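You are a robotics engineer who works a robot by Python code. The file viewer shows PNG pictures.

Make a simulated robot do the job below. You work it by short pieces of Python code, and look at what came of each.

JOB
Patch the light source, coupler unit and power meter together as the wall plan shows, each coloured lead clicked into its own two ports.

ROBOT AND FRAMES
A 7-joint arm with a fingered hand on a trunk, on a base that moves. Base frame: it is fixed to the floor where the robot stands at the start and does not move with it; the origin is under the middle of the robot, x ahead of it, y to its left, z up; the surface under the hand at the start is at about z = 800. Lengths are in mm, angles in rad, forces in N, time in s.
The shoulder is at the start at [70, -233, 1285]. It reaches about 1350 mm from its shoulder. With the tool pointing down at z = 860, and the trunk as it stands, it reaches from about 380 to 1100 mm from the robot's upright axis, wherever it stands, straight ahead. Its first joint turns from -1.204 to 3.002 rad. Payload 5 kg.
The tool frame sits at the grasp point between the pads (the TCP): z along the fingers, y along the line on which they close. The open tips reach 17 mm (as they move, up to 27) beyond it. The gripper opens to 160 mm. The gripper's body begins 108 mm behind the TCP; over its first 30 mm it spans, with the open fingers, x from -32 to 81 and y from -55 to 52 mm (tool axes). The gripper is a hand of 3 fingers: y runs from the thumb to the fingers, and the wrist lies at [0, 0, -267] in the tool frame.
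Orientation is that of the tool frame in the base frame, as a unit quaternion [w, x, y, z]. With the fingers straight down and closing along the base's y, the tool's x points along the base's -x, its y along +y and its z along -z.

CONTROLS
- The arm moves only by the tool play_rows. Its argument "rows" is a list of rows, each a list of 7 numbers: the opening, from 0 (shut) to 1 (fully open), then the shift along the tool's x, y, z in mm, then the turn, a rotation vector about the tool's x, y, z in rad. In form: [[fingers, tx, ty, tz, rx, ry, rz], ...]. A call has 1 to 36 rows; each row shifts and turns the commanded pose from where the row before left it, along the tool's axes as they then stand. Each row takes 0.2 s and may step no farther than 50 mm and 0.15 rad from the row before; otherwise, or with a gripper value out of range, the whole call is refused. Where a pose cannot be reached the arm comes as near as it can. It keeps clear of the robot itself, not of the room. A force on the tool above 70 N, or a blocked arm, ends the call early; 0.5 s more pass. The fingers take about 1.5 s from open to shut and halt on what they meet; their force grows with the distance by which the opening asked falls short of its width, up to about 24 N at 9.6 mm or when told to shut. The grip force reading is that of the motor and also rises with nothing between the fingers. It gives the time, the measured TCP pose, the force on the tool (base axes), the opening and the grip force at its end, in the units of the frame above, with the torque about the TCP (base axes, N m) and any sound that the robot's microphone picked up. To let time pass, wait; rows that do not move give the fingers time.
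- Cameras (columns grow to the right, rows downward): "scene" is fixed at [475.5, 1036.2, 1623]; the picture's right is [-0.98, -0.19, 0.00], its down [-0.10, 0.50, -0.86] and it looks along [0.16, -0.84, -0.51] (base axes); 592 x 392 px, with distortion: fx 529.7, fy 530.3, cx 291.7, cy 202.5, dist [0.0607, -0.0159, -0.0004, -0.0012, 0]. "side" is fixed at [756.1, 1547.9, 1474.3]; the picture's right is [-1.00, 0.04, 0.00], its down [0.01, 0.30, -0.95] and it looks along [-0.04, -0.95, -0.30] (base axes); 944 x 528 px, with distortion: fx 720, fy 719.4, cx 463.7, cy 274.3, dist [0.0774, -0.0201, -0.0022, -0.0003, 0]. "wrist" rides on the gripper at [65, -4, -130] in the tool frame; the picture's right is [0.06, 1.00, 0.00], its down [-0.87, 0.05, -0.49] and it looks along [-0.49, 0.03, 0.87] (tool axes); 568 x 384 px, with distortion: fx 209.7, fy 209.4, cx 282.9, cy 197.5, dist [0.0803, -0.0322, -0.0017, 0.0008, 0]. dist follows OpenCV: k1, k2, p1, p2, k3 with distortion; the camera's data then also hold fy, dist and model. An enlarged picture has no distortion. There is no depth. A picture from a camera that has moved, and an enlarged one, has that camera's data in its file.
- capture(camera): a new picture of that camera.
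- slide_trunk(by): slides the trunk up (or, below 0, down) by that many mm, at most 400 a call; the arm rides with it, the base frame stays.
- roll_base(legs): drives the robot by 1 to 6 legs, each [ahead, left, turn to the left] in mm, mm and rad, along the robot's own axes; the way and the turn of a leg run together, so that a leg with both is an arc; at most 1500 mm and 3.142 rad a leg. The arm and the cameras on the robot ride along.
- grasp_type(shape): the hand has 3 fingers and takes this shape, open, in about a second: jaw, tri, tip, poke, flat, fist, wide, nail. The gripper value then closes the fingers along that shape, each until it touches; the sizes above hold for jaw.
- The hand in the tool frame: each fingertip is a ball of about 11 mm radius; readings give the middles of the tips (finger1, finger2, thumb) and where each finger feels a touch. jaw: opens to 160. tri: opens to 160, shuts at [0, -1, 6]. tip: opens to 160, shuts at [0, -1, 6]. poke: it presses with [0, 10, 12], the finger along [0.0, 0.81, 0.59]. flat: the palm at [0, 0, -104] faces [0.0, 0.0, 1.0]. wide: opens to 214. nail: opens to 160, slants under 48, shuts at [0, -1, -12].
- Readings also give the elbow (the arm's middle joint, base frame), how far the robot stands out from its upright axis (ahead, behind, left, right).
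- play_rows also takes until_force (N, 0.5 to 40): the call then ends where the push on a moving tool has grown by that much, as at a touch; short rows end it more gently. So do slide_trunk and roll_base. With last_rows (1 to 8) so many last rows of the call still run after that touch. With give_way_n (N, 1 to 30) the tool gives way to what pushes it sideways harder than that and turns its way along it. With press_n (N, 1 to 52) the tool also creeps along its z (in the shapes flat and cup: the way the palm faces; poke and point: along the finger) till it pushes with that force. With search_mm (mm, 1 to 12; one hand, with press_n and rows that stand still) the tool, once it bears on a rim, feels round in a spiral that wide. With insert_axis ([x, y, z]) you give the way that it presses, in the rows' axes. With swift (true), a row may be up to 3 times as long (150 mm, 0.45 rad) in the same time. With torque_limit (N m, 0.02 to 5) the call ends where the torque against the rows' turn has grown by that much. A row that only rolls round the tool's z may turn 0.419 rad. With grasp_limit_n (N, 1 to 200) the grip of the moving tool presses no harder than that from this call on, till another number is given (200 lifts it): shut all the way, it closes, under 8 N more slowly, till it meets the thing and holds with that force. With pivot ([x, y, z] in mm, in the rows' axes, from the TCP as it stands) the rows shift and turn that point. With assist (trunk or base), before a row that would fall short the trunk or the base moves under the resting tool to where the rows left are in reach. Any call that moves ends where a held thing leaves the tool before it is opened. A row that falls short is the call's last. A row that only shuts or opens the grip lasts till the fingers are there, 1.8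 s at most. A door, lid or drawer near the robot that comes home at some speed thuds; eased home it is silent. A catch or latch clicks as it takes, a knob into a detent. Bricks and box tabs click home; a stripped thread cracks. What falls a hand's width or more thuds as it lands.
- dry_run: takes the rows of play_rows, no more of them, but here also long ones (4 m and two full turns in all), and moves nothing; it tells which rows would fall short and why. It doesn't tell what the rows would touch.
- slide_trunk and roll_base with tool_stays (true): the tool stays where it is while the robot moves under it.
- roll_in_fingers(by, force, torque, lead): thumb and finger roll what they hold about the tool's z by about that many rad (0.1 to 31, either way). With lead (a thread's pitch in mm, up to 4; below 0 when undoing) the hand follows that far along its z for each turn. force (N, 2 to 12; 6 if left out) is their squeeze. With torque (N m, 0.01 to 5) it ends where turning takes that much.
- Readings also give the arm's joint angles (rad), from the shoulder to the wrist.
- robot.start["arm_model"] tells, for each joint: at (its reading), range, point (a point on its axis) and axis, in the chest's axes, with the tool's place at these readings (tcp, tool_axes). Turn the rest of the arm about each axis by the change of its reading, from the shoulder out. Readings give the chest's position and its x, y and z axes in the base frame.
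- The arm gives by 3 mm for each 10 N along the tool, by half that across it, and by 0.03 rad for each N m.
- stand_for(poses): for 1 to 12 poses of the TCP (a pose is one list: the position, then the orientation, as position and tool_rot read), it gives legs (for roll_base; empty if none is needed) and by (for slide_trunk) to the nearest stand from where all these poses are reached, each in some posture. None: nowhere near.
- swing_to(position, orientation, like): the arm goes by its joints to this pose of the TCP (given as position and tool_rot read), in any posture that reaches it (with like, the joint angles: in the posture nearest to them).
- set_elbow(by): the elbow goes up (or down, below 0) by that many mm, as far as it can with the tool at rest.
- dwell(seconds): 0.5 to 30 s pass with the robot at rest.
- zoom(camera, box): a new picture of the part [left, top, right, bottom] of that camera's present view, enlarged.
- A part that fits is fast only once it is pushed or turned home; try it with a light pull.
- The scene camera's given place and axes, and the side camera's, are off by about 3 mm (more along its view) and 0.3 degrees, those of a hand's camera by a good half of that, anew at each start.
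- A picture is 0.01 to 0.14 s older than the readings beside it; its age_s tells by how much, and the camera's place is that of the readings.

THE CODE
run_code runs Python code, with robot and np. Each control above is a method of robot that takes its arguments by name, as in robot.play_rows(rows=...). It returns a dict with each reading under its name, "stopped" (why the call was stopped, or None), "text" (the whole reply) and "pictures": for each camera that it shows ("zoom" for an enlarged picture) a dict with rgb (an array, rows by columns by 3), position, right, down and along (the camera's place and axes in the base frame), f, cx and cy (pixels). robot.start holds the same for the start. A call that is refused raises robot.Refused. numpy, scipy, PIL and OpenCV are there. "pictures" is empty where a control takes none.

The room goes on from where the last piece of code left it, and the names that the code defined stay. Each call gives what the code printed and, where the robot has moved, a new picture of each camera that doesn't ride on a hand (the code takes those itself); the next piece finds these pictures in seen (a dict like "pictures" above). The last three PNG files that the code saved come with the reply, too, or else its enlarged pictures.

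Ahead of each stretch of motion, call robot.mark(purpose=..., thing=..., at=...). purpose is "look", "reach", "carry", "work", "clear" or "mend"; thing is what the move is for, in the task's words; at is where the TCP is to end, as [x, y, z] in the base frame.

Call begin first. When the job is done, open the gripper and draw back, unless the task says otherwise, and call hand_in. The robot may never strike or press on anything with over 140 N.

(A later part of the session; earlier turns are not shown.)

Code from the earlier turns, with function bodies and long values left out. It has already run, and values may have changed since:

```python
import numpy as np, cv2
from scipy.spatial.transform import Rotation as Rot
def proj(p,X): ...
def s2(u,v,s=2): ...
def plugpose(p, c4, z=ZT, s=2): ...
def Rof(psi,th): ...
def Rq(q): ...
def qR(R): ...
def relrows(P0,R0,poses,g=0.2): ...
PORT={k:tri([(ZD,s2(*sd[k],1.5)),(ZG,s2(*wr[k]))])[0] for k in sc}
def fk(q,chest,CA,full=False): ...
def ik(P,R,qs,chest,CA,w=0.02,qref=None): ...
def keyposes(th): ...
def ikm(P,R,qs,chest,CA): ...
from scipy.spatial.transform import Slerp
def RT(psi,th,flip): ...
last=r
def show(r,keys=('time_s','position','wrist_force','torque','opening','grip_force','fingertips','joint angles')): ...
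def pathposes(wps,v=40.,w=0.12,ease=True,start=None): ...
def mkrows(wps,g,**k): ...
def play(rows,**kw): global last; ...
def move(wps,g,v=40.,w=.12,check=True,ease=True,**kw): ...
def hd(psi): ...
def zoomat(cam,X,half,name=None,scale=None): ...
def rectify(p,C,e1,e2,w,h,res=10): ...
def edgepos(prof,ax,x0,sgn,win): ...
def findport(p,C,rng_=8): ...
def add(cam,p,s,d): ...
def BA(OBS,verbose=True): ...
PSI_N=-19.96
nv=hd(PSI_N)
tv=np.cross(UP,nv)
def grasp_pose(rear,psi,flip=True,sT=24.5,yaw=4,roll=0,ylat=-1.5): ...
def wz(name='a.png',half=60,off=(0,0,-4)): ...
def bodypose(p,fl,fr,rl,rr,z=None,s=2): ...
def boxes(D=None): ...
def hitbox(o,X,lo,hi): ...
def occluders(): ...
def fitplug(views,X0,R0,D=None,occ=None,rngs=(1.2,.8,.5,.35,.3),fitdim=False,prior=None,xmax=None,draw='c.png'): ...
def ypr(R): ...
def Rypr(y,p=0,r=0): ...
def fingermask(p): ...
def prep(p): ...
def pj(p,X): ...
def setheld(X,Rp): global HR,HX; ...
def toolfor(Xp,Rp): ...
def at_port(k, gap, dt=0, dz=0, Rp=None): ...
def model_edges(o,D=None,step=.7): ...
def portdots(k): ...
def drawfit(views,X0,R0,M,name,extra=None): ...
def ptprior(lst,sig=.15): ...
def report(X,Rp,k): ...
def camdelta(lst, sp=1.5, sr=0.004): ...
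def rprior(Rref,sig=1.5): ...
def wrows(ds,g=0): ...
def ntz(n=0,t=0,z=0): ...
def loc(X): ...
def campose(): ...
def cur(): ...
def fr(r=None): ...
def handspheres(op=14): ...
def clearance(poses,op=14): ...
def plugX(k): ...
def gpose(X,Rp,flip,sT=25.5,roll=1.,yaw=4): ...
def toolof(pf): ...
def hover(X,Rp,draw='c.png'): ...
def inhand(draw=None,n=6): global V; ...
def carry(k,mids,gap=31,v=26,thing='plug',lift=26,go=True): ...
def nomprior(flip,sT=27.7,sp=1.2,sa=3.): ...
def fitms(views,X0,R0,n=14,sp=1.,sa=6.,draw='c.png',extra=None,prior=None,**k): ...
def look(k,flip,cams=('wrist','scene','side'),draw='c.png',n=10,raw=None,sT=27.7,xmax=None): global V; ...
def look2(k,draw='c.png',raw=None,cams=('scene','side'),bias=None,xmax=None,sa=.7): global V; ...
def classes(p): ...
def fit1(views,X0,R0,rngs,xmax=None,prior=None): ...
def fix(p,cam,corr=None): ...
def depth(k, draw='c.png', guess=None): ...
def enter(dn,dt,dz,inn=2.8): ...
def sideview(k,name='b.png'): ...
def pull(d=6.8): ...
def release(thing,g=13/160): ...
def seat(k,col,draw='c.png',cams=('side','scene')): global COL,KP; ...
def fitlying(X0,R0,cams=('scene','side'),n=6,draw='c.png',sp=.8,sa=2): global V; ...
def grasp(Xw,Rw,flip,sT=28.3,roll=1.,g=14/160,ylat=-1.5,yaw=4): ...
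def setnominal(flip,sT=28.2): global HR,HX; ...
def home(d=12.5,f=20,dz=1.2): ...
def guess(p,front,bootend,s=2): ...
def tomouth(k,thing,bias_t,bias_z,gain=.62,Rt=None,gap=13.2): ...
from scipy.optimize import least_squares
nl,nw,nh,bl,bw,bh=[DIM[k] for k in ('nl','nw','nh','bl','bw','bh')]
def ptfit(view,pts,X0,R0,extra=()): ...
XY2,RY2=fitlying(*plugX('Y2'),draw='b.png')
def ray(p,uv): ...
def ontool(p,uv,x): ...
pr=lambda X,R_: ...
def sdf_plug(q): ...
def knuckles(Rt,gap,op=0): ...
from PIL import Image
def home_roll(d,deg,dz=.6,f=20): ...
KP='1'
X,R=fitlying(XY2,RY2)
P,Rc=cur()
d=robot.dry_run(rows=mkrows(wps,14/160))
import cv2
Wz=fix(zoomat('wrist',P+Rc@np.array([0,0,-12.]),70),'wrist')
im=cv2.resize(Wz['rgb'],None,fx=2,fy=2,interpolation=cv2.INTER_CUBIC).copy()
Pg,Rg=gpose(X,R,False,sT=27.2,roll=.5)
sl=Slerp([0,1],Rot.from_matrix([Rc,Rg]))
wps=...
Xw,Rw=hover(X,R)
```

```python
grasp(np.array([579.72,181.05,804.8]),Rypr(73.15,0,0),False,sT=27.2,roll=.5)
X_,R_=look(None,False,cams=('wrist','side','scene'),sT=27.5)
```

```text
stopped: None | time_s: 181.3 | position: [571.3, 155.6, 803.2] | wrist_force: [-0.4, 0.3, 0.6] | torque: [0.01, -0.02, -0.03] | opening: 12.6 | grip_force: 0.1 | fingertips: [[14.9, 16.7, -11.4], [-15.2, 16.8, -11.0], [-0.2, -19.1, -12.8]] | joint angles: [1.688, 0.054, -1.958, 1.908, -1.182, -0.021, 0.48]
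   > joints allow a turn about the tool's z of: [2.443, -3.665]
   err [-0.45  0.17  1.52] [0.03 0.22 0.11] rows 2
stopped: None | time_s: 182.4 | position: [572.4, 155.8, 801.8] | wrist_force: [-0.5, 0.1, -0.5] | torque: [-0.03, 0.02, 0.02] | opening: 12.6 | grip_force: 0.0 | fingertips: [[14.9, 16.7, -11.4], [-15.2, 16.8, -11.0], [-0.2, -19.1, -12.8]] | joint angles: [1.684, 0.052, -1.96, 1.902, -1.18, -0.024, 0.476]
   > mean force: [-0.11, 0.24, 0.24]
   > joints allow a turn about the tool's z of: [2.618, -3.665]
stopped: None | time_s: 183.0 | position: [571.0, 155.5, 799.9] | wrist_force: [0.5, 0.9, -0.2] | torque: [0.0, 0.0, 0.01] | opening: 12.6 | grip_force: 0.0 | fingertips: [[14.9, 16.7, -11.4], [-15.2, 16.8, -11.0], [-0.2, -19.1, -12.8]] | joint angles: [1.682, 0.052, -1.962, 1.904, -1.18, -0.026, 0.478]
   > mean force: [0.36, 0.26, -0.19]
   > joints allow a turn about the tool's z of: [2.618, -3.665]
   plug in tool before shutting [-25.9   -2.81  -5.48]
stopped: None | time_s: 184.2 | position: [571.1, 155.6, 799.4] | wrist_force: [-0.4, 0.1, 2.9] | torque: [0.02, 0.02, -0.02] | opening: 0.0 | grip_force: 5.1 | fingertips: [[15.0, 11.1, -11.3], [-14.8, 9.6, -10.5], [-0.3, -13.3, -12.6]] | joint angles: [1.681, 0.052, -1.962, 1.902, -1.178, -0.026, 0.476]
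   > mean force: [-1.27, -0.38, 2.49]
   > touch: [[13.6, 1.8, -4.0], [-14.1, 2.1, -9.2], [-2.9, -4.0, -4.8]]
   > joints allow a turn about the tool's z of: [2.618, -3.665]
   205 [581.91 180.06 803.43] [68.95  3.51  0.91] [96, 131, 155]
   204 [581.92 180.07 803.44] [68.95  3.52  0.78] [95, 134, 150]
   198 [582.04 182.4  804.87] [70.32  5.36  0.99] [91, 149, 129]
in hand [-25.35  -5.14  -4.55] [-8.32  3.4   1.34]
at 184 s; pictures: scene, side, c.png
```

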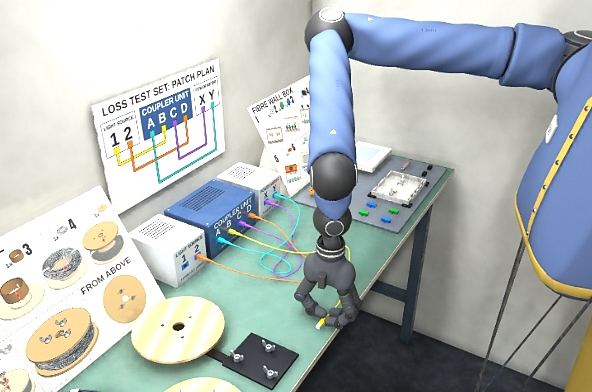

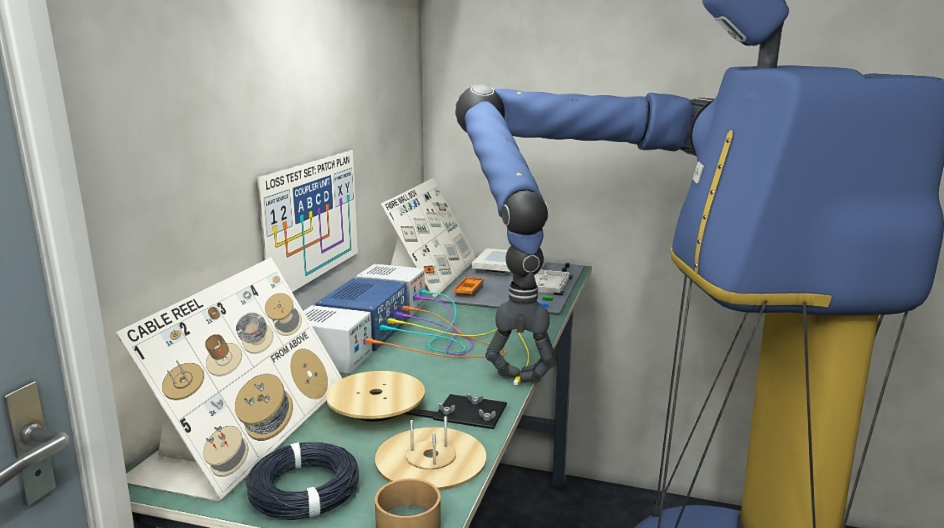

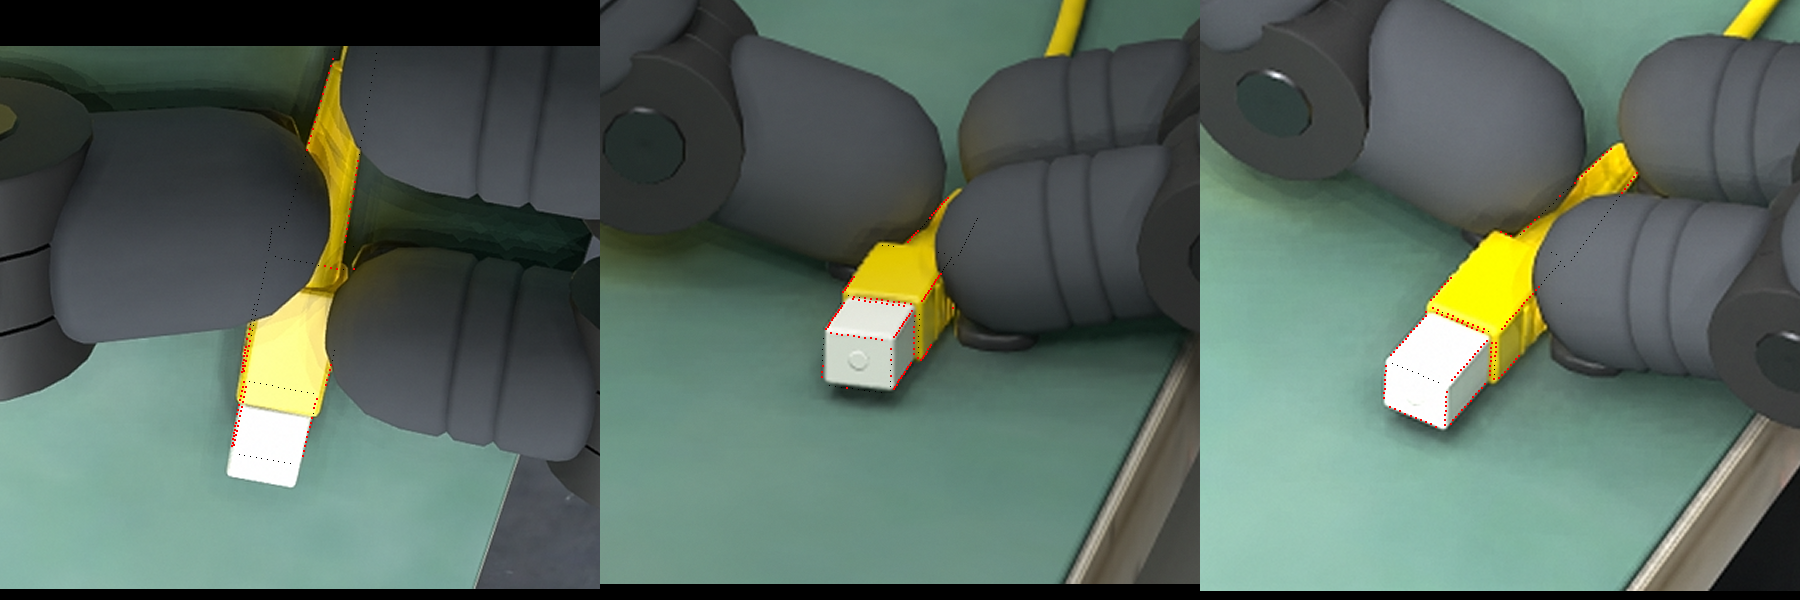

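```python
HX=np.array([-27.8,-4.7,-4.3]); HR=np.diag([-1,1,-1.])@Rypr(-6.5,2.5,3.0)
Pe,Re=at_port('1',32); print(Pe)
carry('1',[((622,152,850),.3),((735,142,856),.85),(Pe+ntz(-45,2,6),1.)],gap=32,v=32,thing='second yellow lead plug')
P,Rc=cur(); Xh=P+Rc@HX
Wz=fix(zoomat('wrist',Xh+nv*14,50,'a.png'),'wrist')
Xf,Rf=look2('1',sa=2.5); print(Rc.T@(Xf-P), ypr(np.diag([-1,1,-1.])@Rc.T@Rf))
```

```text
[866.24 111.57 843.21]
clearance [278. 278. 278. 275. 265. 250. 236. 225. 216. 207. 199. 190. 180. 168. 151. 125.  97.  73.  48.  35.]
stopped: None | time_s: 188.6 | position: [866.8, 112.0, 846.3] | wrist_force: [-0.4, 0.1, -0.6] | torque: [0.01, 0.06, -0.04] | opening: 0.0 | grip_force: 14.4 | fingertips: [[15.1, 8.8, -11.9], [-14.8, 9.6, -10.5], [0.2, -12.1, -12.7]] | joint angles: [1.728, -0.009, -2.058, 1.175, -1.232, 0.36, 1.429]
   > touch: [[12.8, 1.3, -3.3], [-12.4, 2.6, -6.2], [-3.6, -4.7, -4.4]]
   > joints allow a turn about the tool's z of: [1.571, -4.712]
   force n,t,z [-0.41 -0.04 -0.6 ] tcp-port (camera) [-61.99   1.34  -2.33] (reading) [-59.93   1.96  -0.06]
by the arm: tip-port n,t,z [-22.85   0.04   1.09] angles [ 0.08  0.41 -0.19]
   12 [890.4  101.13 849.39] [-21.03   0.76   2.08] [27, 14]
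   7 [889.81 100.98 848.5 ] [-18.94   2.18  -1.03] [20, 3]
   6 [891.12 101.41 847.34] [-19.39   0.44   0.13] [17, 4]
tip-port n,t,z [-23.19  -0.4    3.18] angles [-1.07  0.76  2.08]
[-27.35  -4.99  -6.29] [-7.66  2.78  5.31]
at 189 s; pictures: scene, side, a.png, c.png
```

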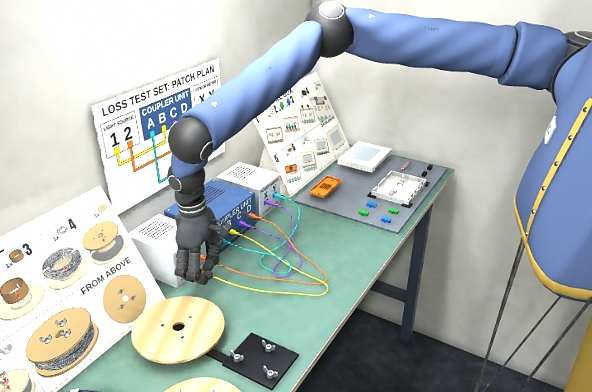

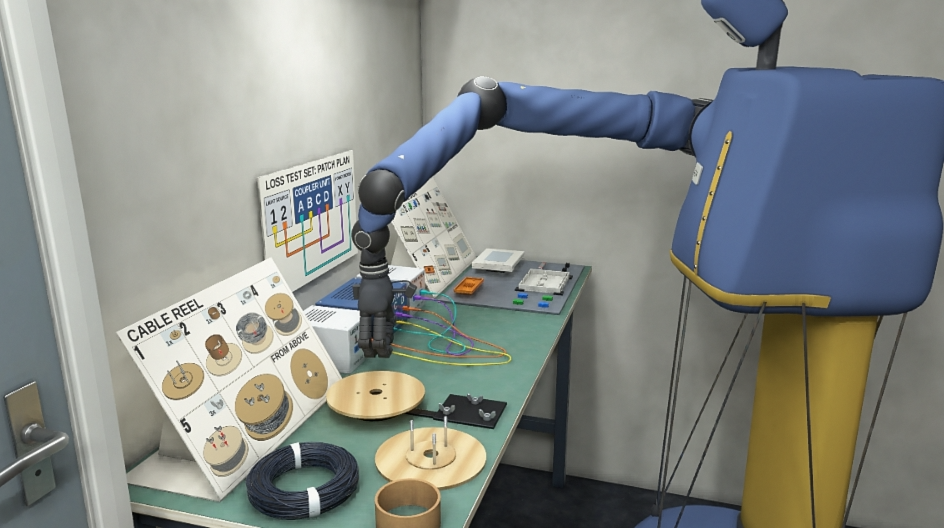

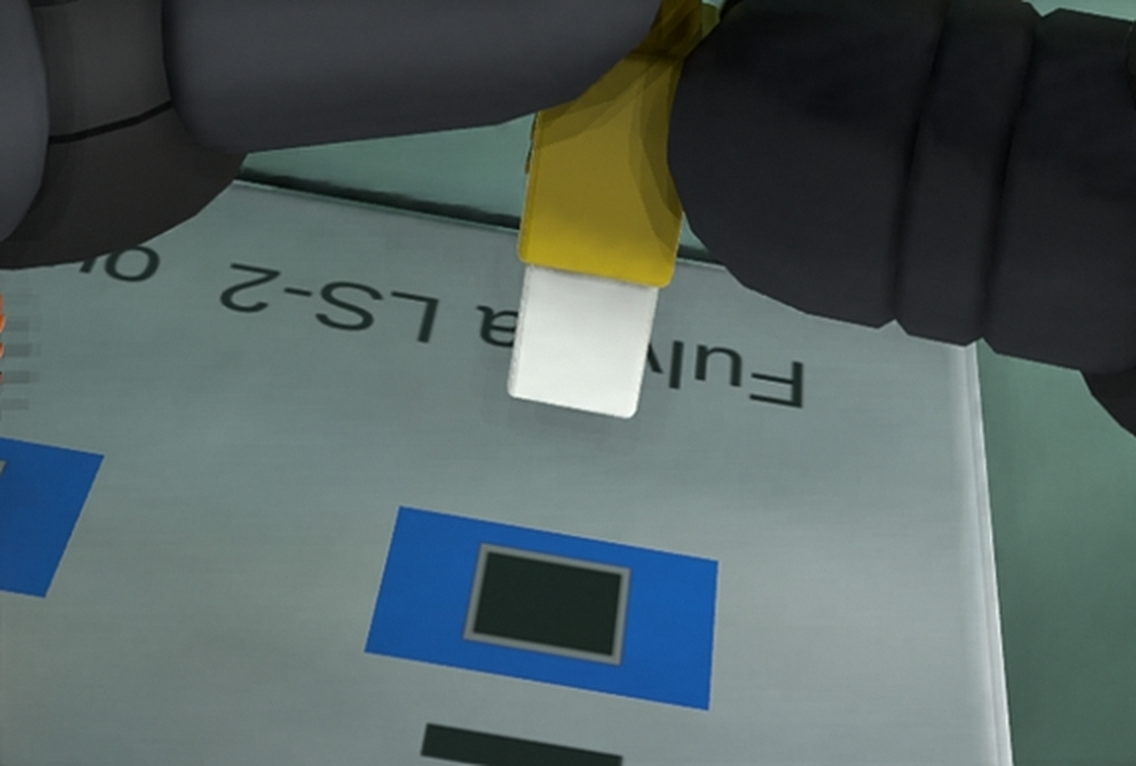

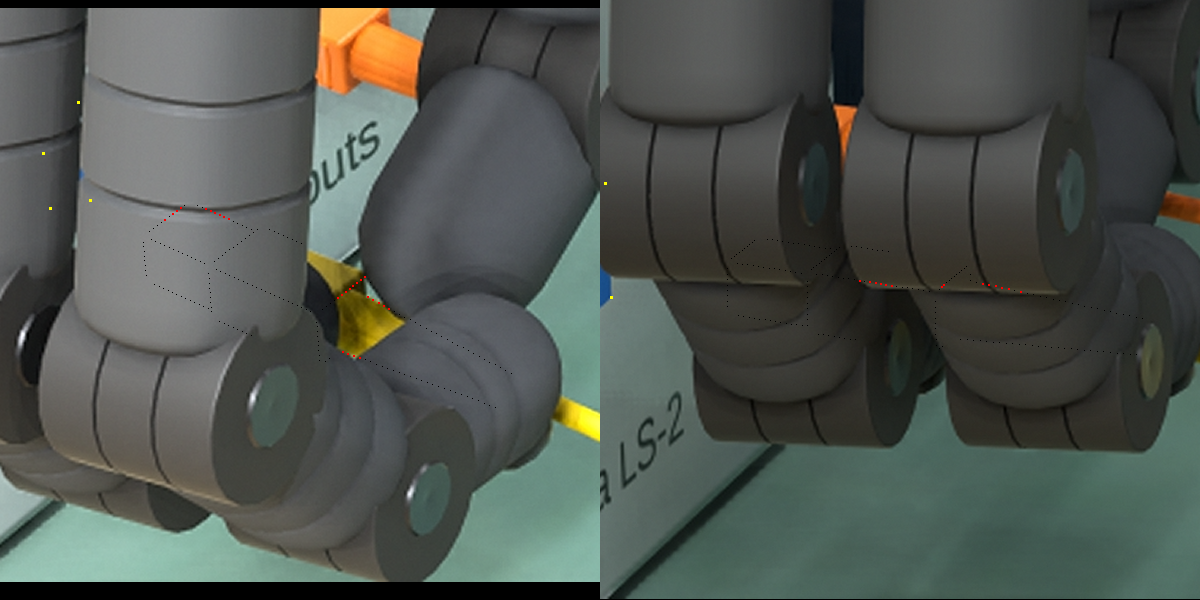

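```python
D1=np.array(portdots('1')); print([loc(x).round(2).tolist() for x in D1]); print((proj(Wz,D1)*2+.5).round(1))
Wp=fix(zoomat('wrist',PORT['1']-tv*20,62,'a.png'),'wrist'); print((proj(Wp,D1)*2+.5).round(1)); print((proj(Wp,np.array(portdots('2')))*2+.5).round(1))
Wn=fix(zoomat('wrist',Xh+nv*0,30,'b.png'),'wrist')
Cz=fix(zoomat('scene',Xh-nv*25,12,'c.png'),'scene')
```

```text
[[0.0, 5.0, 4.2], [-0.0, -5.0, 4.2], [0.0, 5.0, -4.2], [-0.0, -5.0, -4.2], [0.0, 12.0, 7.5], [-0.0, -12.0, 7.5], [0.0, 12.0, -7.5], [-0.0, -12.0, -7.5]]
[[589.  667.5]
 [447.7 643.1]
 [599.6 583.9]
 [464.4 560.4]
 [684.9 719.7]
 [339.7 660.3]
 [696.2 569.1]
 [377.3 513.6]]
[[839.1 484. ]
 [724.5 464.3]
 [847.6 416.3]
 [738.  397.2]
 [916.8 526.4]
 [636.9 478.2]
 [926.  404.3]
 [667.4 359.3]]
[[308.2 392.5]
 [191.5 372.4]
 [339.8 328.1]
 [228.3 308.7]
 [377.8 433.7]
 [ 92.6 384.7]
 [428.1 317.6]
 [164.8 271.8]]
at 189 s; pictures: a.png, b.png, c.png
```

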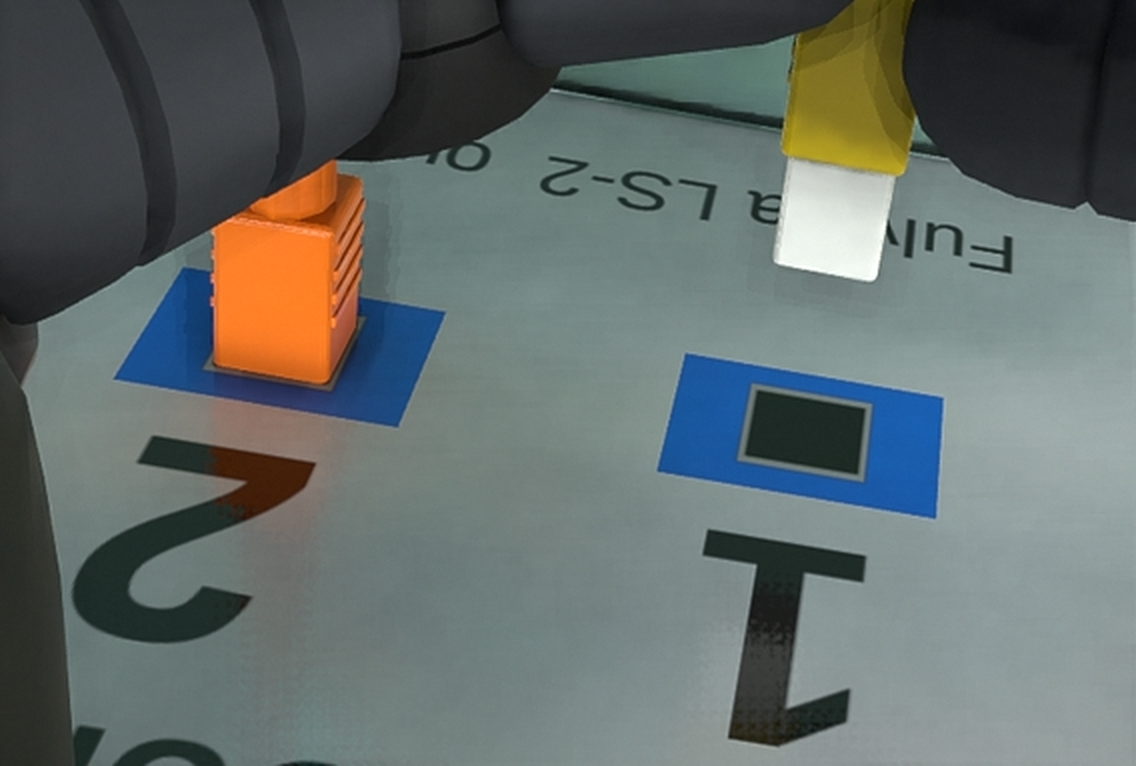

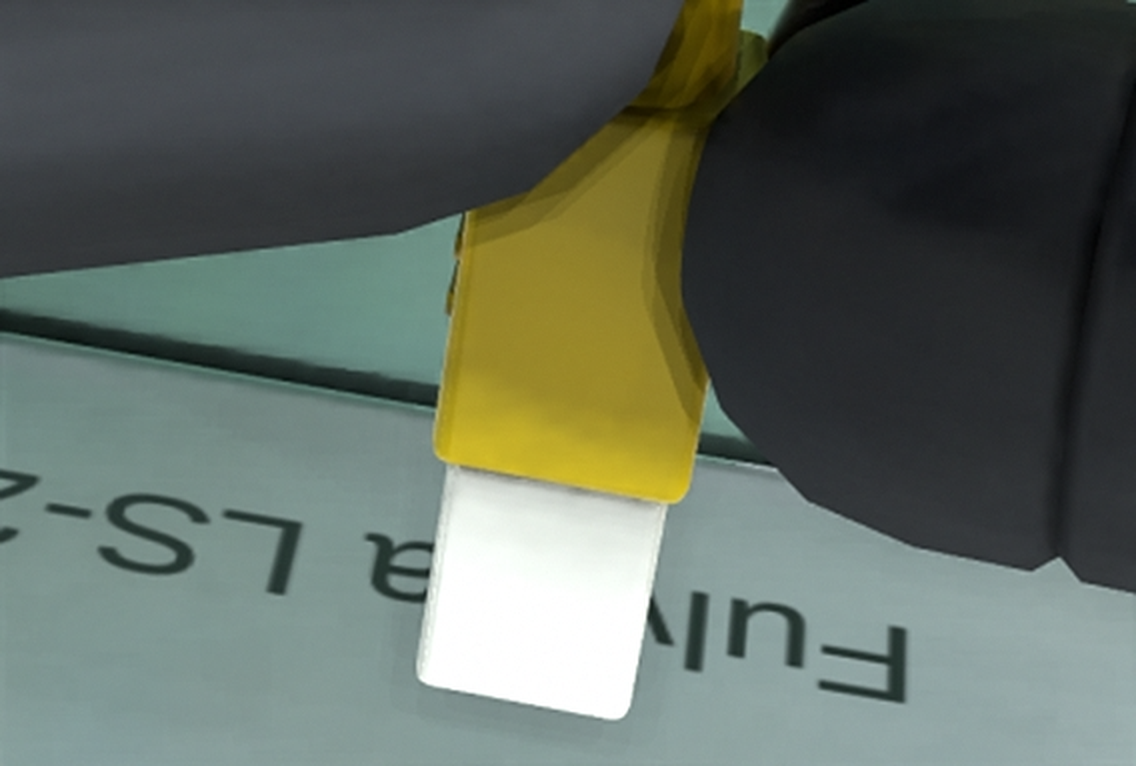

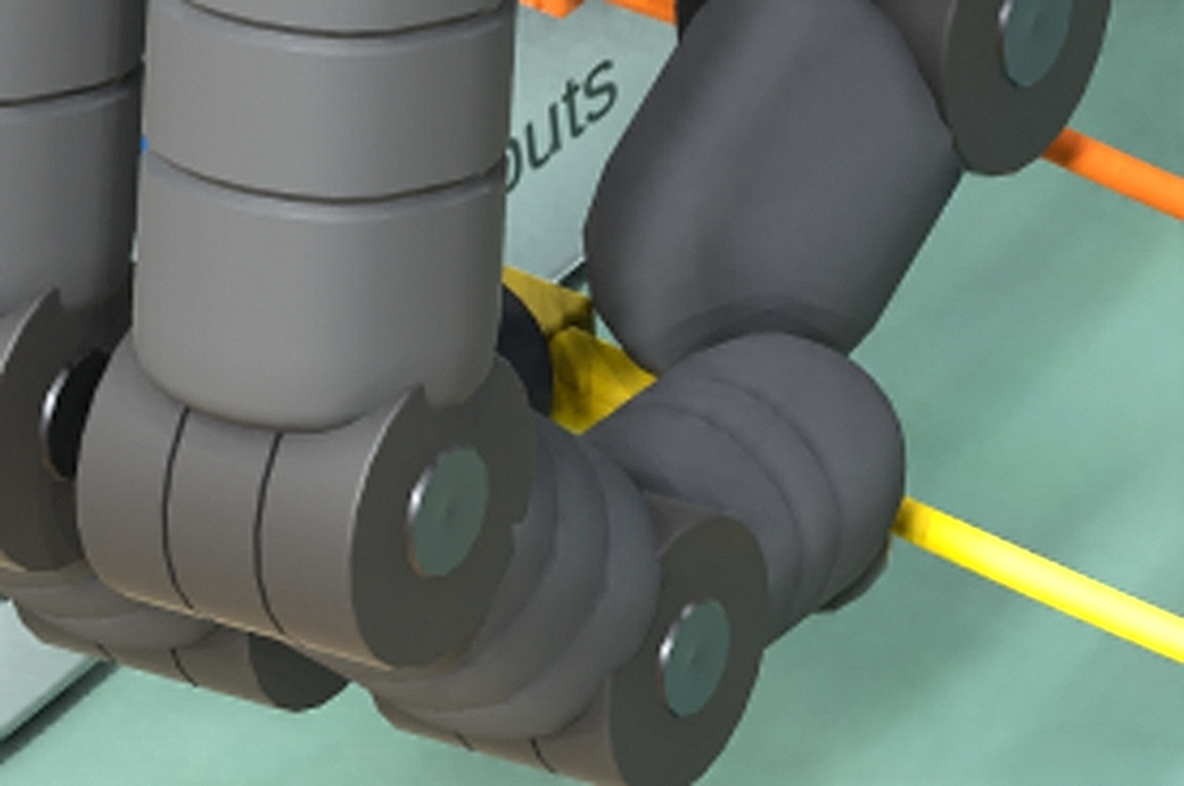

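```python
D2=np.array(portdots('2'))
obs=[(Wp,D1[4+i],s2(*u)) for i,u in enumerate([(937,518),(657,471),(944,398),(685,353)])]+[(Wp,D2[4+i],s2(*u)) for i,u in enumerate([(398,427),(114,378),(446,312),(183,267)])]
cf=camdelta(obs,sp=2,sr=.003)
Wc=cf(Wn); Pt,Rt_=toolof(Wc)
def plugfit(views_pts,Pt,Rt_,zin=(-4.1,.5),pin=(2.,1.5),xin=(-27.7,.8),rin=(3.,2.5)):
    X0=Pt+Rt_@HX; R0=Rt_@HR
    def f(x):
        R_=R0@Rot.from_rotvec(x[3:]).as_matrix(); X_=X0+x[:3]; r=[]
        for v,m,u,sg in views_pts:
            Q=X_+R_@np.array(m); r.append((pj(v,Q[None])[0]-s2(*u))/(v['f']/((Q-v['position'])@v['along']))/sg)
        h=Rt_.T@(X_-Pt); a=ypr(np.diag([-1,1,-1.])@Rt_.T@R_)
        r.append([(h[2]-zin[0])/zin[1],(h[0]-xin[0])/xin[1],(a[1]-pin[0])/pin[1],(a[2]-rin[0])/rin[1]])
        return np.concatenate(r)
    s=least_squares(f,np.zeros(6),x_scale=[1,1,1,.02,.02,.02]); R_=R0@Rot.from_rotvec(s.x[3:]).as_matrix(); X_=X0+s.x[:3]
    print('res',s.fun.round(1),'in hand',Rt_.T@(X_-Pt),ypr(np.diag([-1,1,-1.])@Rt_.T@R_)); report(X_,R_,KP); return X_,R_
e=.1
wp=[(Wc,(nl-e,-nw,nh-e),(416,682),.08),(Wc,(nl-e,nw,nh-e),(627,722),.08),(Wc,(-e,-bw,bh-e),(432,459),.08),(Wc,(-e,bw,bh-e),(687,506),.08)]
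Xa,Ra=plugfit(wp,Pt,Rt_)
Xb,Rb=plugfit(wp+[(Cz,(-bl+.2,-bw+.2,bh-.2),(592,298),.3)],Pt,Rt_)
print('scene corner predicted',proj(Cz,Xa+Ra@np.array([-bl+.2,-bw+.2,bh-.2]))*2+.5)
pr=lambda X,R_: np.r_[(X-Xb)/1.,np.degrees(Rot.from_matrix(Rb.T@R_).as_rotvec())/2.]
Ww=cf(fix(zoomat('wrist',Xh-nv*8,66),'wrist')); Ww['cam']='wrist'
Xc,Rc2=fitms([Ww],Xb,Rb,n=8,sp=.4,sa=1.,prior=pr); report(Xc,Rc2,'1'); print(Rt_.T@(Xc-Pt),ypr(np.diag([-1,1,-1.])@Rt_.T@Rc2))
```

```text
tool is off its reading by n,t,z [ 0.64 -1.47  0.55] [ 0.04 -0.   -0.04] res [-0.07  0.09 -0.02  0.02 -0.02 -0.02  0.05 -0.    0.    0.01 -0.07  0.03  0.05 -0.03  0.06 -0.08]
res [-0.8 -0.1  0.8 -0.3 -0.2  0.1  0.3  0.2 -0.2 -1.   0.6  0.8] in hand [-28.53  -4.56  -4.21] [-5.79  2.97  4.95]
tip-port n,t,z [-21.51  -1.1    1.58] angles [0.77 0.83 1.83]
res [-0.8 -0.2  0.7 -0.5 -0.2  0.5  0.3  0.5  1.   0.7 -0.2 -1.1  0.5  0.7] in hand [-28.55  -4.57  -4.19] [-5.81  2.69  4.79]
tip-port n,t,z [-21.49  -1.12   1.52] angles [0.73 0.55 1.67]
scene corner predicted [[596.64 301.54]]
   90 [890.59  99.79 849.34] [-19.09  -0.47   1.56] [116]
   89 [890.57  99.8  849.37] [-19.09  -0.43   1.67] [116]
   83 [890.69  99.76 849.19] [-19.07  -0.33   1.88] [107]
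tip-port n,t,z [-22.56  -1.23   2.89] angles [ 0.87 -0.47  1.56]
[-27.41  -4.66  -5.71] [-5.61  1.68  4.67]
at 189 s; pictures: c.png
```

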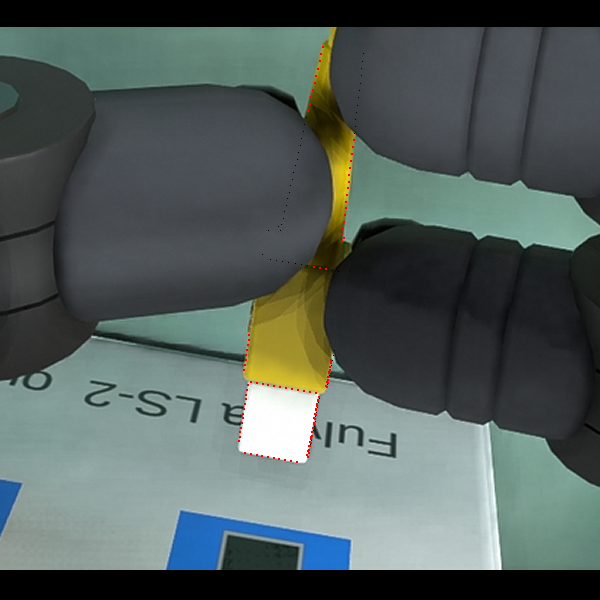

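```python
HX=np.array([-28.55,-4.57,-4.2]); HR=np.diag([-1,1,-1.])@Rypr(-5.8,2.5,4.7)
tomouth('1','second yellow lead plug',bias_t=1.47,bias_z=-.55,gain=.75,Rt=Rypr(PSI_N,.2,.5),gap=14.4)
P,Rc=cur(); Xh=P+Rc@HX
Wp=fix(zoomat('wrist',PORT['1']-tv*20,62,'a.png'),'wrist'); print((proj(Wp,D1)*2+.5).round(1)[4:].tolist()); print((proj(Wp,D2)*2+.5).round(1)[4:].tolist())
Wn=fix(zoomat('wrist',PORT['1']-nv*3,30,'b.png'),'wrist'); print((proj(Wn,D1)*2+.5).round(1)[4:].tolist())
```

```text
stopped: None | time_s: 189.9 | position: [885.3, 105.6, 843.8] | wrist_force: [0.5, 0.6, 0.5] | torque: [0.0, 0.06, 0.01] | opening: 0.0 | grip_force: 13.9 | fingertips: [[15.1, 8.8, -11.9], [-14.8, 9.6, -10.5], [0.2, -12.1, -12.7]] | joint angles: [1.719, -0.033, -2.089, 1.101, -1.232, 0.393, 1.393]
   > touch: [[12.8, 1.0, -2.7], [-13.1, 2.1, -5.9], [-4.1, -4.7, -3.7]]
   > joints allow a turn about the tool's z of: [1.745, -4.712]
   err [ 1.61 -1.21  0.5 ] [ 0.37 -0.35  0.12] rows 6
   force n,t,z [0.27 0.73 0.5 ] tcp-port (camera) [-41.48   2.05  -2.83] (reading) [-40.36   2.26  -2.56]
[[936.0, 524.3], [640.3, 473.2], [944.3, 410.6], [672.2, 363.2]]
[[367.5, 426.1], [68.3, 374.3], [421.3, 319.6], [146.3, 271.7]]
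[[838.1, 646.6], [229.7, 541.4], [855.0, 412.6], [295.2, 315.2]]
at 190 s; pictures: scene, side, a.png, b.png
```

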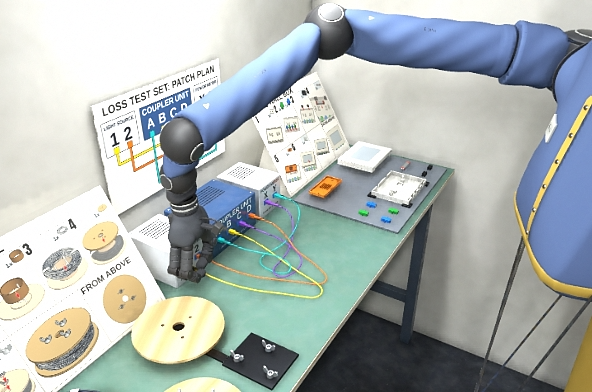

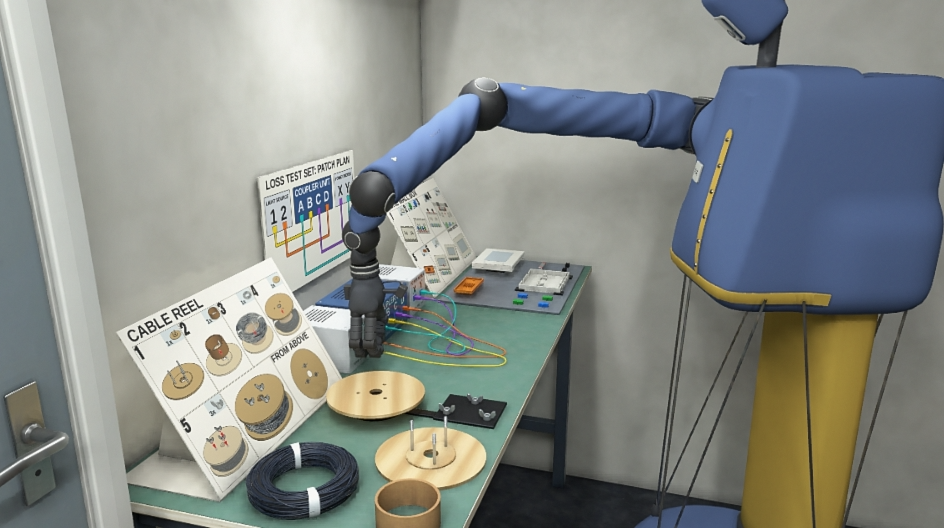

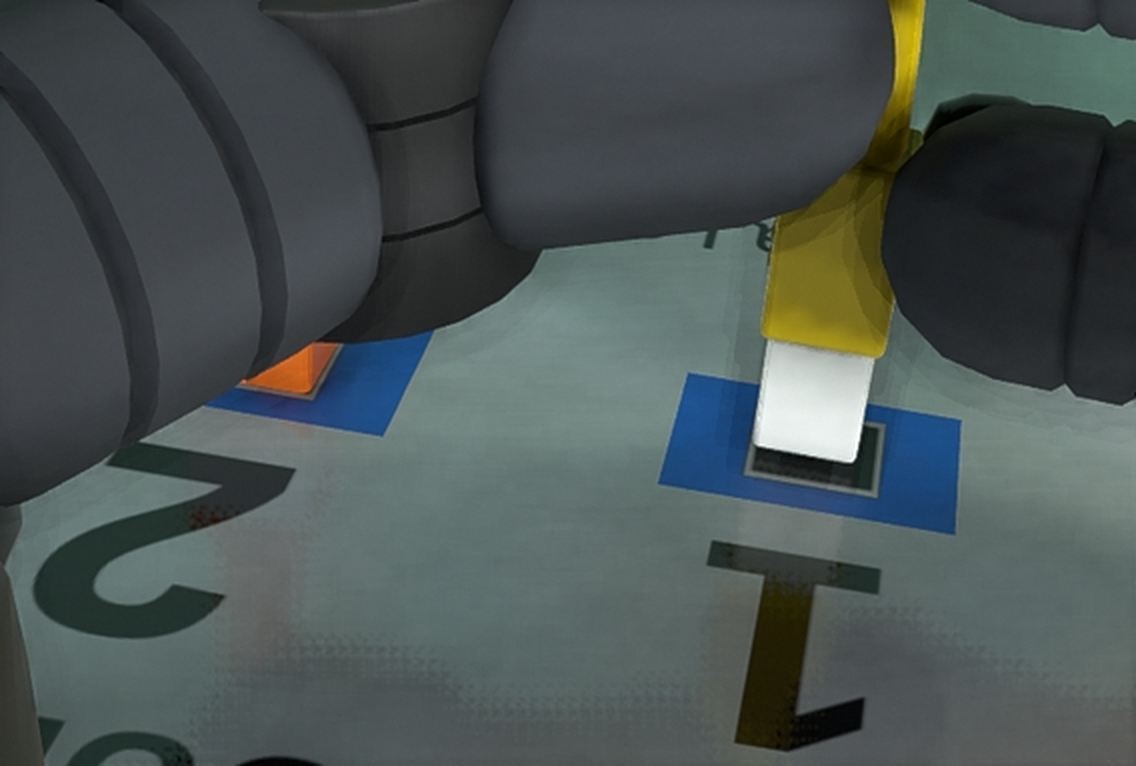

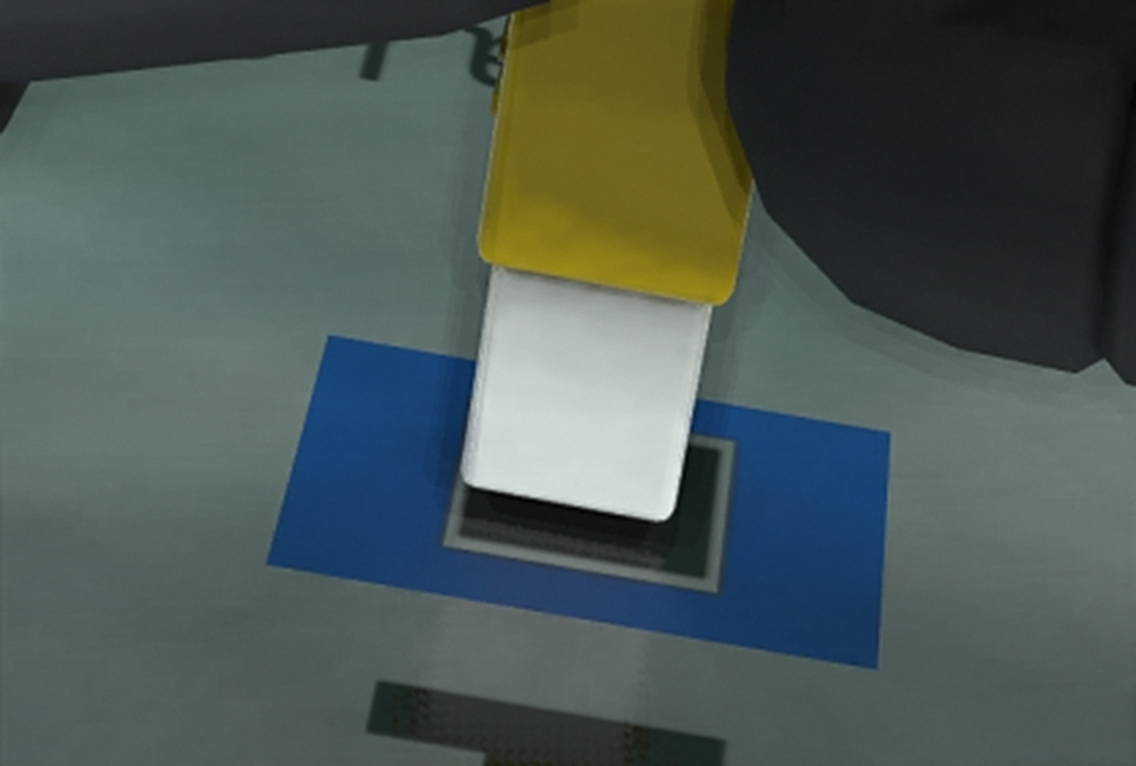

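```python
obs=[(Wn,D1[4+i],s2(*u)) for i,u in enumerate([(878,669),(267,564),(890,432),(329,335)])]+[(Wp,D2[4],s2(383,436)),(Wp,D1[4],s2(955,535)),(Wp,D1[5],s2(658,483))]
cf=camdelta(obs,sp=2,sr=.003)
Wc=cf(Wn); Pt,Rt_=toolof(Wc); report(Pt+Rt_@HX,Rt_@HR,'1')
wp=[(Wc,(nl-e,-nw,nh-e),(460,484),.08),(Wc,(nl-e,nw,nh-e),(672,524),.08),(Wc,(-e,-bw,bh-e),(477,261),.08),(Wc,(-e,bw,bh-e),(732,308),.08)]
Xa,Ra=plugfit(wp,Pt,Rt_,zin=(-4.2,.3))
for sg in (-1,1):
    Q=Xa+Ra@np.array([nl,sg*nw,nh]); Qm=Q-2*nv*((Q-PORT['1'])@nv); print('mirror of tip corner',(pj(Wc,Qm[None])*2+.5).round(0))
for u in [(444,546),(718,594),(736,440),(457,534),(705,580),(721,449)]:
    o,d=ray(Wc,s2(*u)); Q=o+d*((PORT['1']-o)@nv)/(d@nv); print(u,loc(Q))
Cz=fix(zoomat('scene',Xh-nv*25,12,'c.png'),'scene'); print('scene corner predicted',proj(Cz,Xa+Ra@np.array([-bl+.2,-bw+.2,bh-.2]))*2+.5)
```

```text
tool is off its reading by n,t,z [-0.03 -1.57 -0.84] [ 0.01  0.01 -0.  ] res [-0.04 -0.02 -0.05 -0.04  0.03 -0.   -0.01 -0.04  0.07  0.03 -0.01 -0.   -0.01  0.05]
tip-port n,t,z [-1.66 -0.91 -0.36] angles [0.12 0.39 0.97]
res [-0.6 -0.1  0.5 -0.3 -0.2  0.1  0.3  0.2 -0.2 -1.   0.6  0.7] in hand [-28.5   -4.56  -4.25] [-5.88  2.97  4.8 ]
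tip-port n,t,z [-1.71 -0.91 -0.22] angles [0.07 0.87 1.06]
mirror of tip corner [[447. 557.]]
mirror of tip corner [[659. 597.]]
(444, 546) [ 0.  -5.4  4.7]
(718, 594) [0.   5.54 4.74]
(736, 440) [ 0.    5.55 -5.14]
(457, 534) [-0.   -5.    3.85]
(705, 580) [-0.    4.96  4.03]
(721, 449) [ 0.    4.97 -4.38]
scene corner predicted [[614.32 321.99]]
at 190 s; pictures: c.png
```

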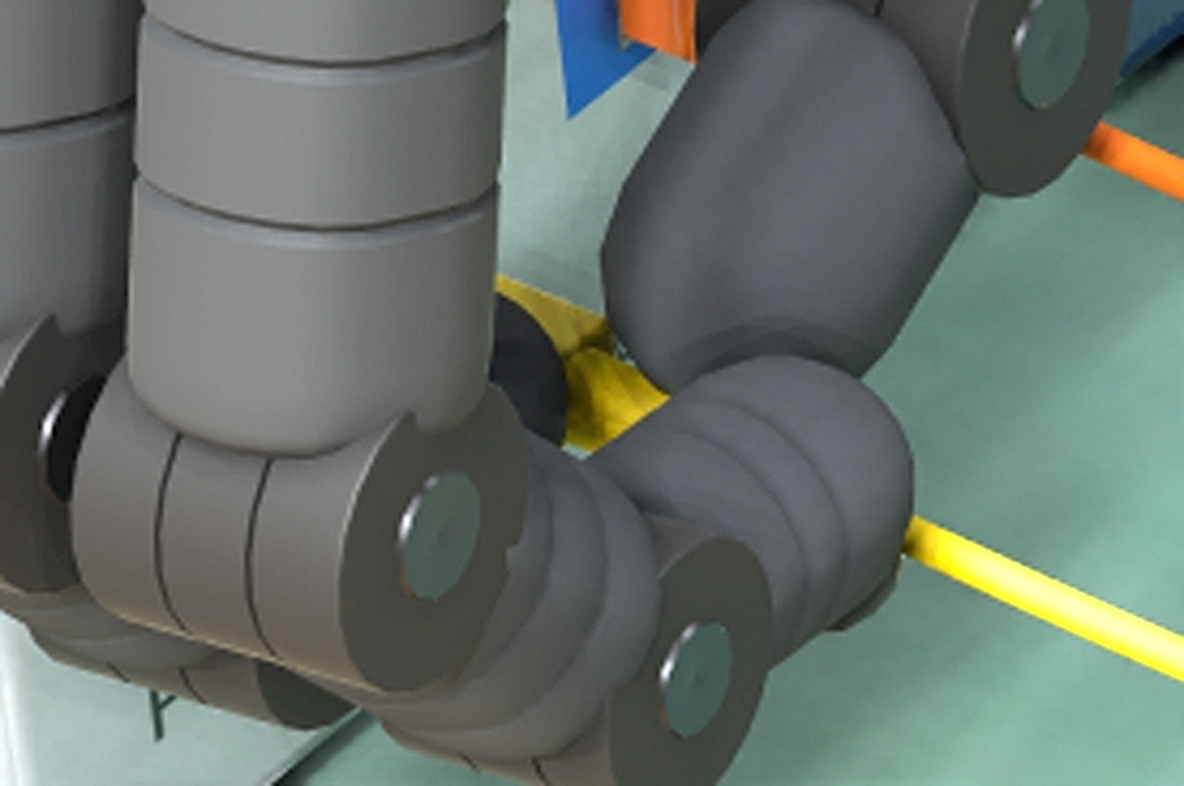

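```python
r_=play(wrows([ntz(0,.55,.05),ntz(.3,.2,.05),ntz(1.0),ntz(1.2),ntz(1.2)]),until_force=5); fr()
ok=r_['stopped'] is None and abs(np.array(r_['wrist_force'])@nv)<3.6; print('entered',ok)
Wn=fix(zoomat('wrist',PORT['1']-nv*3,30,'a.png'),'wrist')
if ok:
    print('snap',home(13.6,dz=.4)); Wn2=fix(zoomat('wrist',PORT['1']-nv*3,30,'b.png'),'wrist')
```

```text
stopped: None | time_s: 191.4 | position: [889.3, 105.2, 843.8] | wrist_force: [-3.0, -0.4, 0.1] | torque: [0.0, -0.02, -0.03] | opening: 0.0 | grip_force: 14.3 | fingertips: [[15.3, 9.4, -10.8], [-14.8, 9.6, -10.5], [0.2, -12.1, -12.7]] | joint angles: [1.717, -0.044, -2.094, 1.075, -1.239, 0.403, 1.377]
   > touch: [[13.7, 2.4, -1.6], [-13.1, 2.7, -5.6], [-4.1, -3.2, -5.4]]
   > joints allow a turn about the tool's z of: [1.745, -4.712]
   force n,t,z [-2.68 -1.4   0.1 ] tcp-port (camera) [-38.09   3.3   -2.24] (reading) [-36.46   3.25  -2.56]
entered True
stopped: None | time_s: 193.7 | position: [897.7, 102.6, 843.8] | wrist_force: [-11.4, 3.3, -0.2] | torque: [-0.01, -0.04, -0.05] | opening: 0.0 | grip_force: 16.8 | fingertips: [[15.3, 9.4, -10.8], [-15.1, 10.1, -12.3], [0.2, -12.1, -12.7]] | joint angles: [1.712, -0.052, -2.103, 1.038, -1.243, 0.421, 1.351]
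   > touch: [[12.7, 2.3, -2.9], [-12.6, 3.1, -4.9], [-4.2, -5.0, -4.1]]
   > joints allow a turn about the tool's z of: [1.745, -4.712]
   > heard: snap
   force n,t,z [-11.84  -0.79  -0.2 ] tcp-port (camera) [-28.14   4.02  -3.95] (reading) [-27.68   3.67  -2.56]
snap True
at 194 s; pictures: scene, side, a.png, b.png
```

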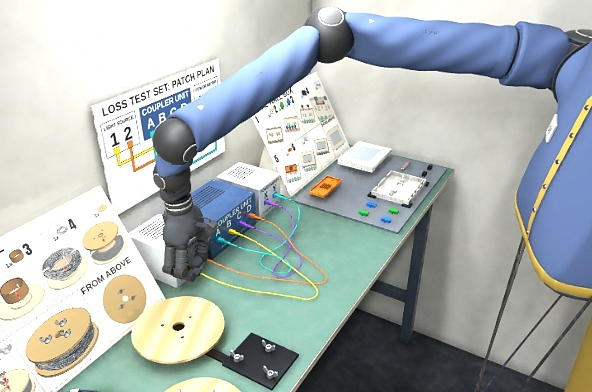

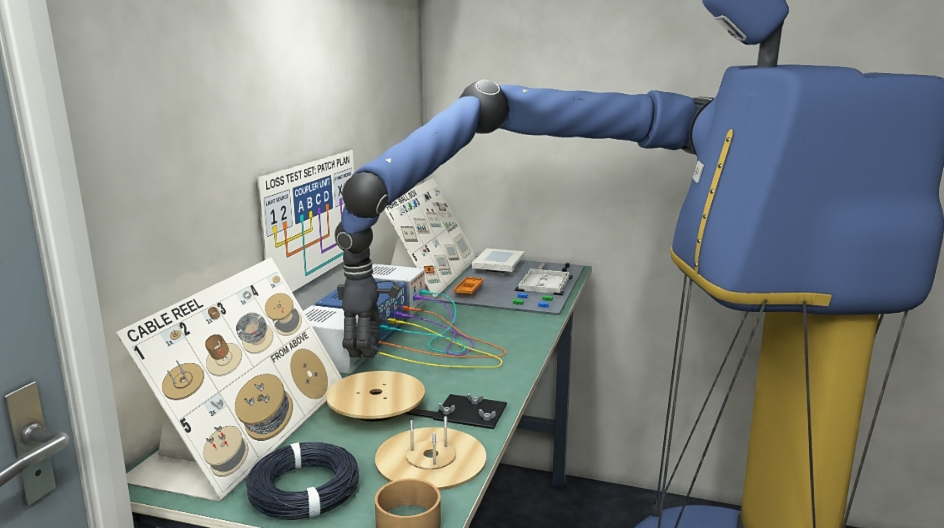

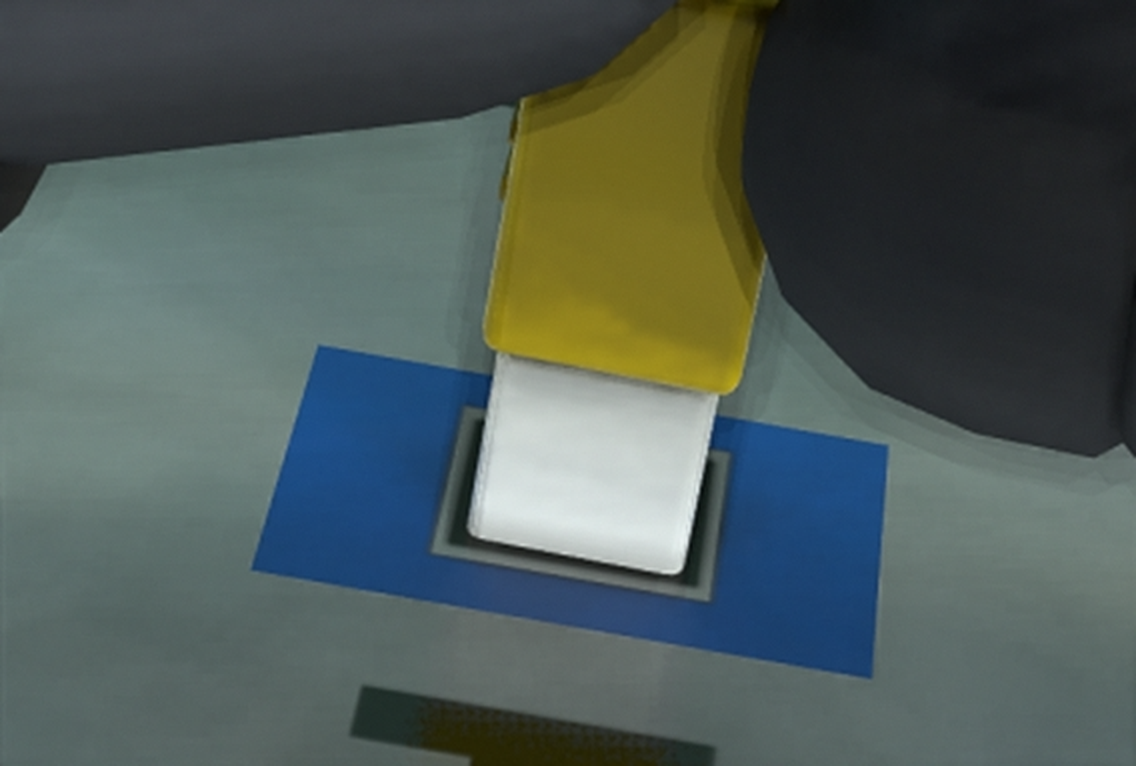

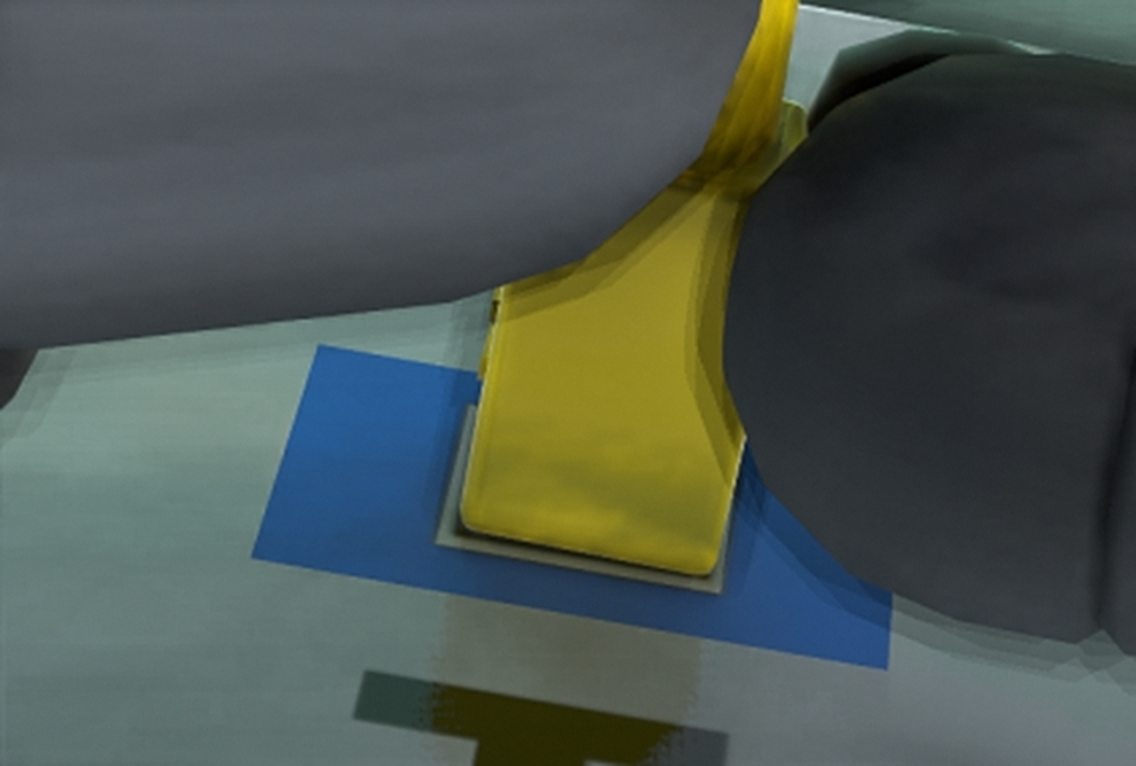

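```python
F=-np.array(last['wrist_force'])@nv; f=pull(.37*(F+7.0)); print('pull force',f)
Wn2=fix(zoomat('wrist',PORT['1']-nv*3,30,'b.png'),'wrist')
```

```text
stopped: None | time_s: 194.9 | position: [896.8, 103.0, 843.2] | wrist_force: [5.8, -1.9, 0.0] | torque: [0.04, 0.01, 0.0] | opening: 0.0 | grip_force: 16.8 | fingertips: [[15.3, 9.4, -10.8], [-14.8, 10.9, -11.0], [0.2, -12.1, -12.7]] | joint angles: [1.714, -0.047, -2.098, 1.052, -1.243, 0.41, 1.358]
   > mean force: [5.82, -2.42, 0.81]
   > touch: [[12.7, 1.6, -3.1], [-13.1, 1.9, -4.9], [-3.0, -3.9, -4.1]]
   > joints allow a turn about the tool's z of: [1.745, -4.712]
   force n,t,z [6.1  0.19 0.  ] tcp-port (camera) [-28.96   3.22  -3.03] (reading) [-28.66   3.74  -3.16]
pull force 6.100192426430261
at 195 s; pictures: scene, side, b.png
```

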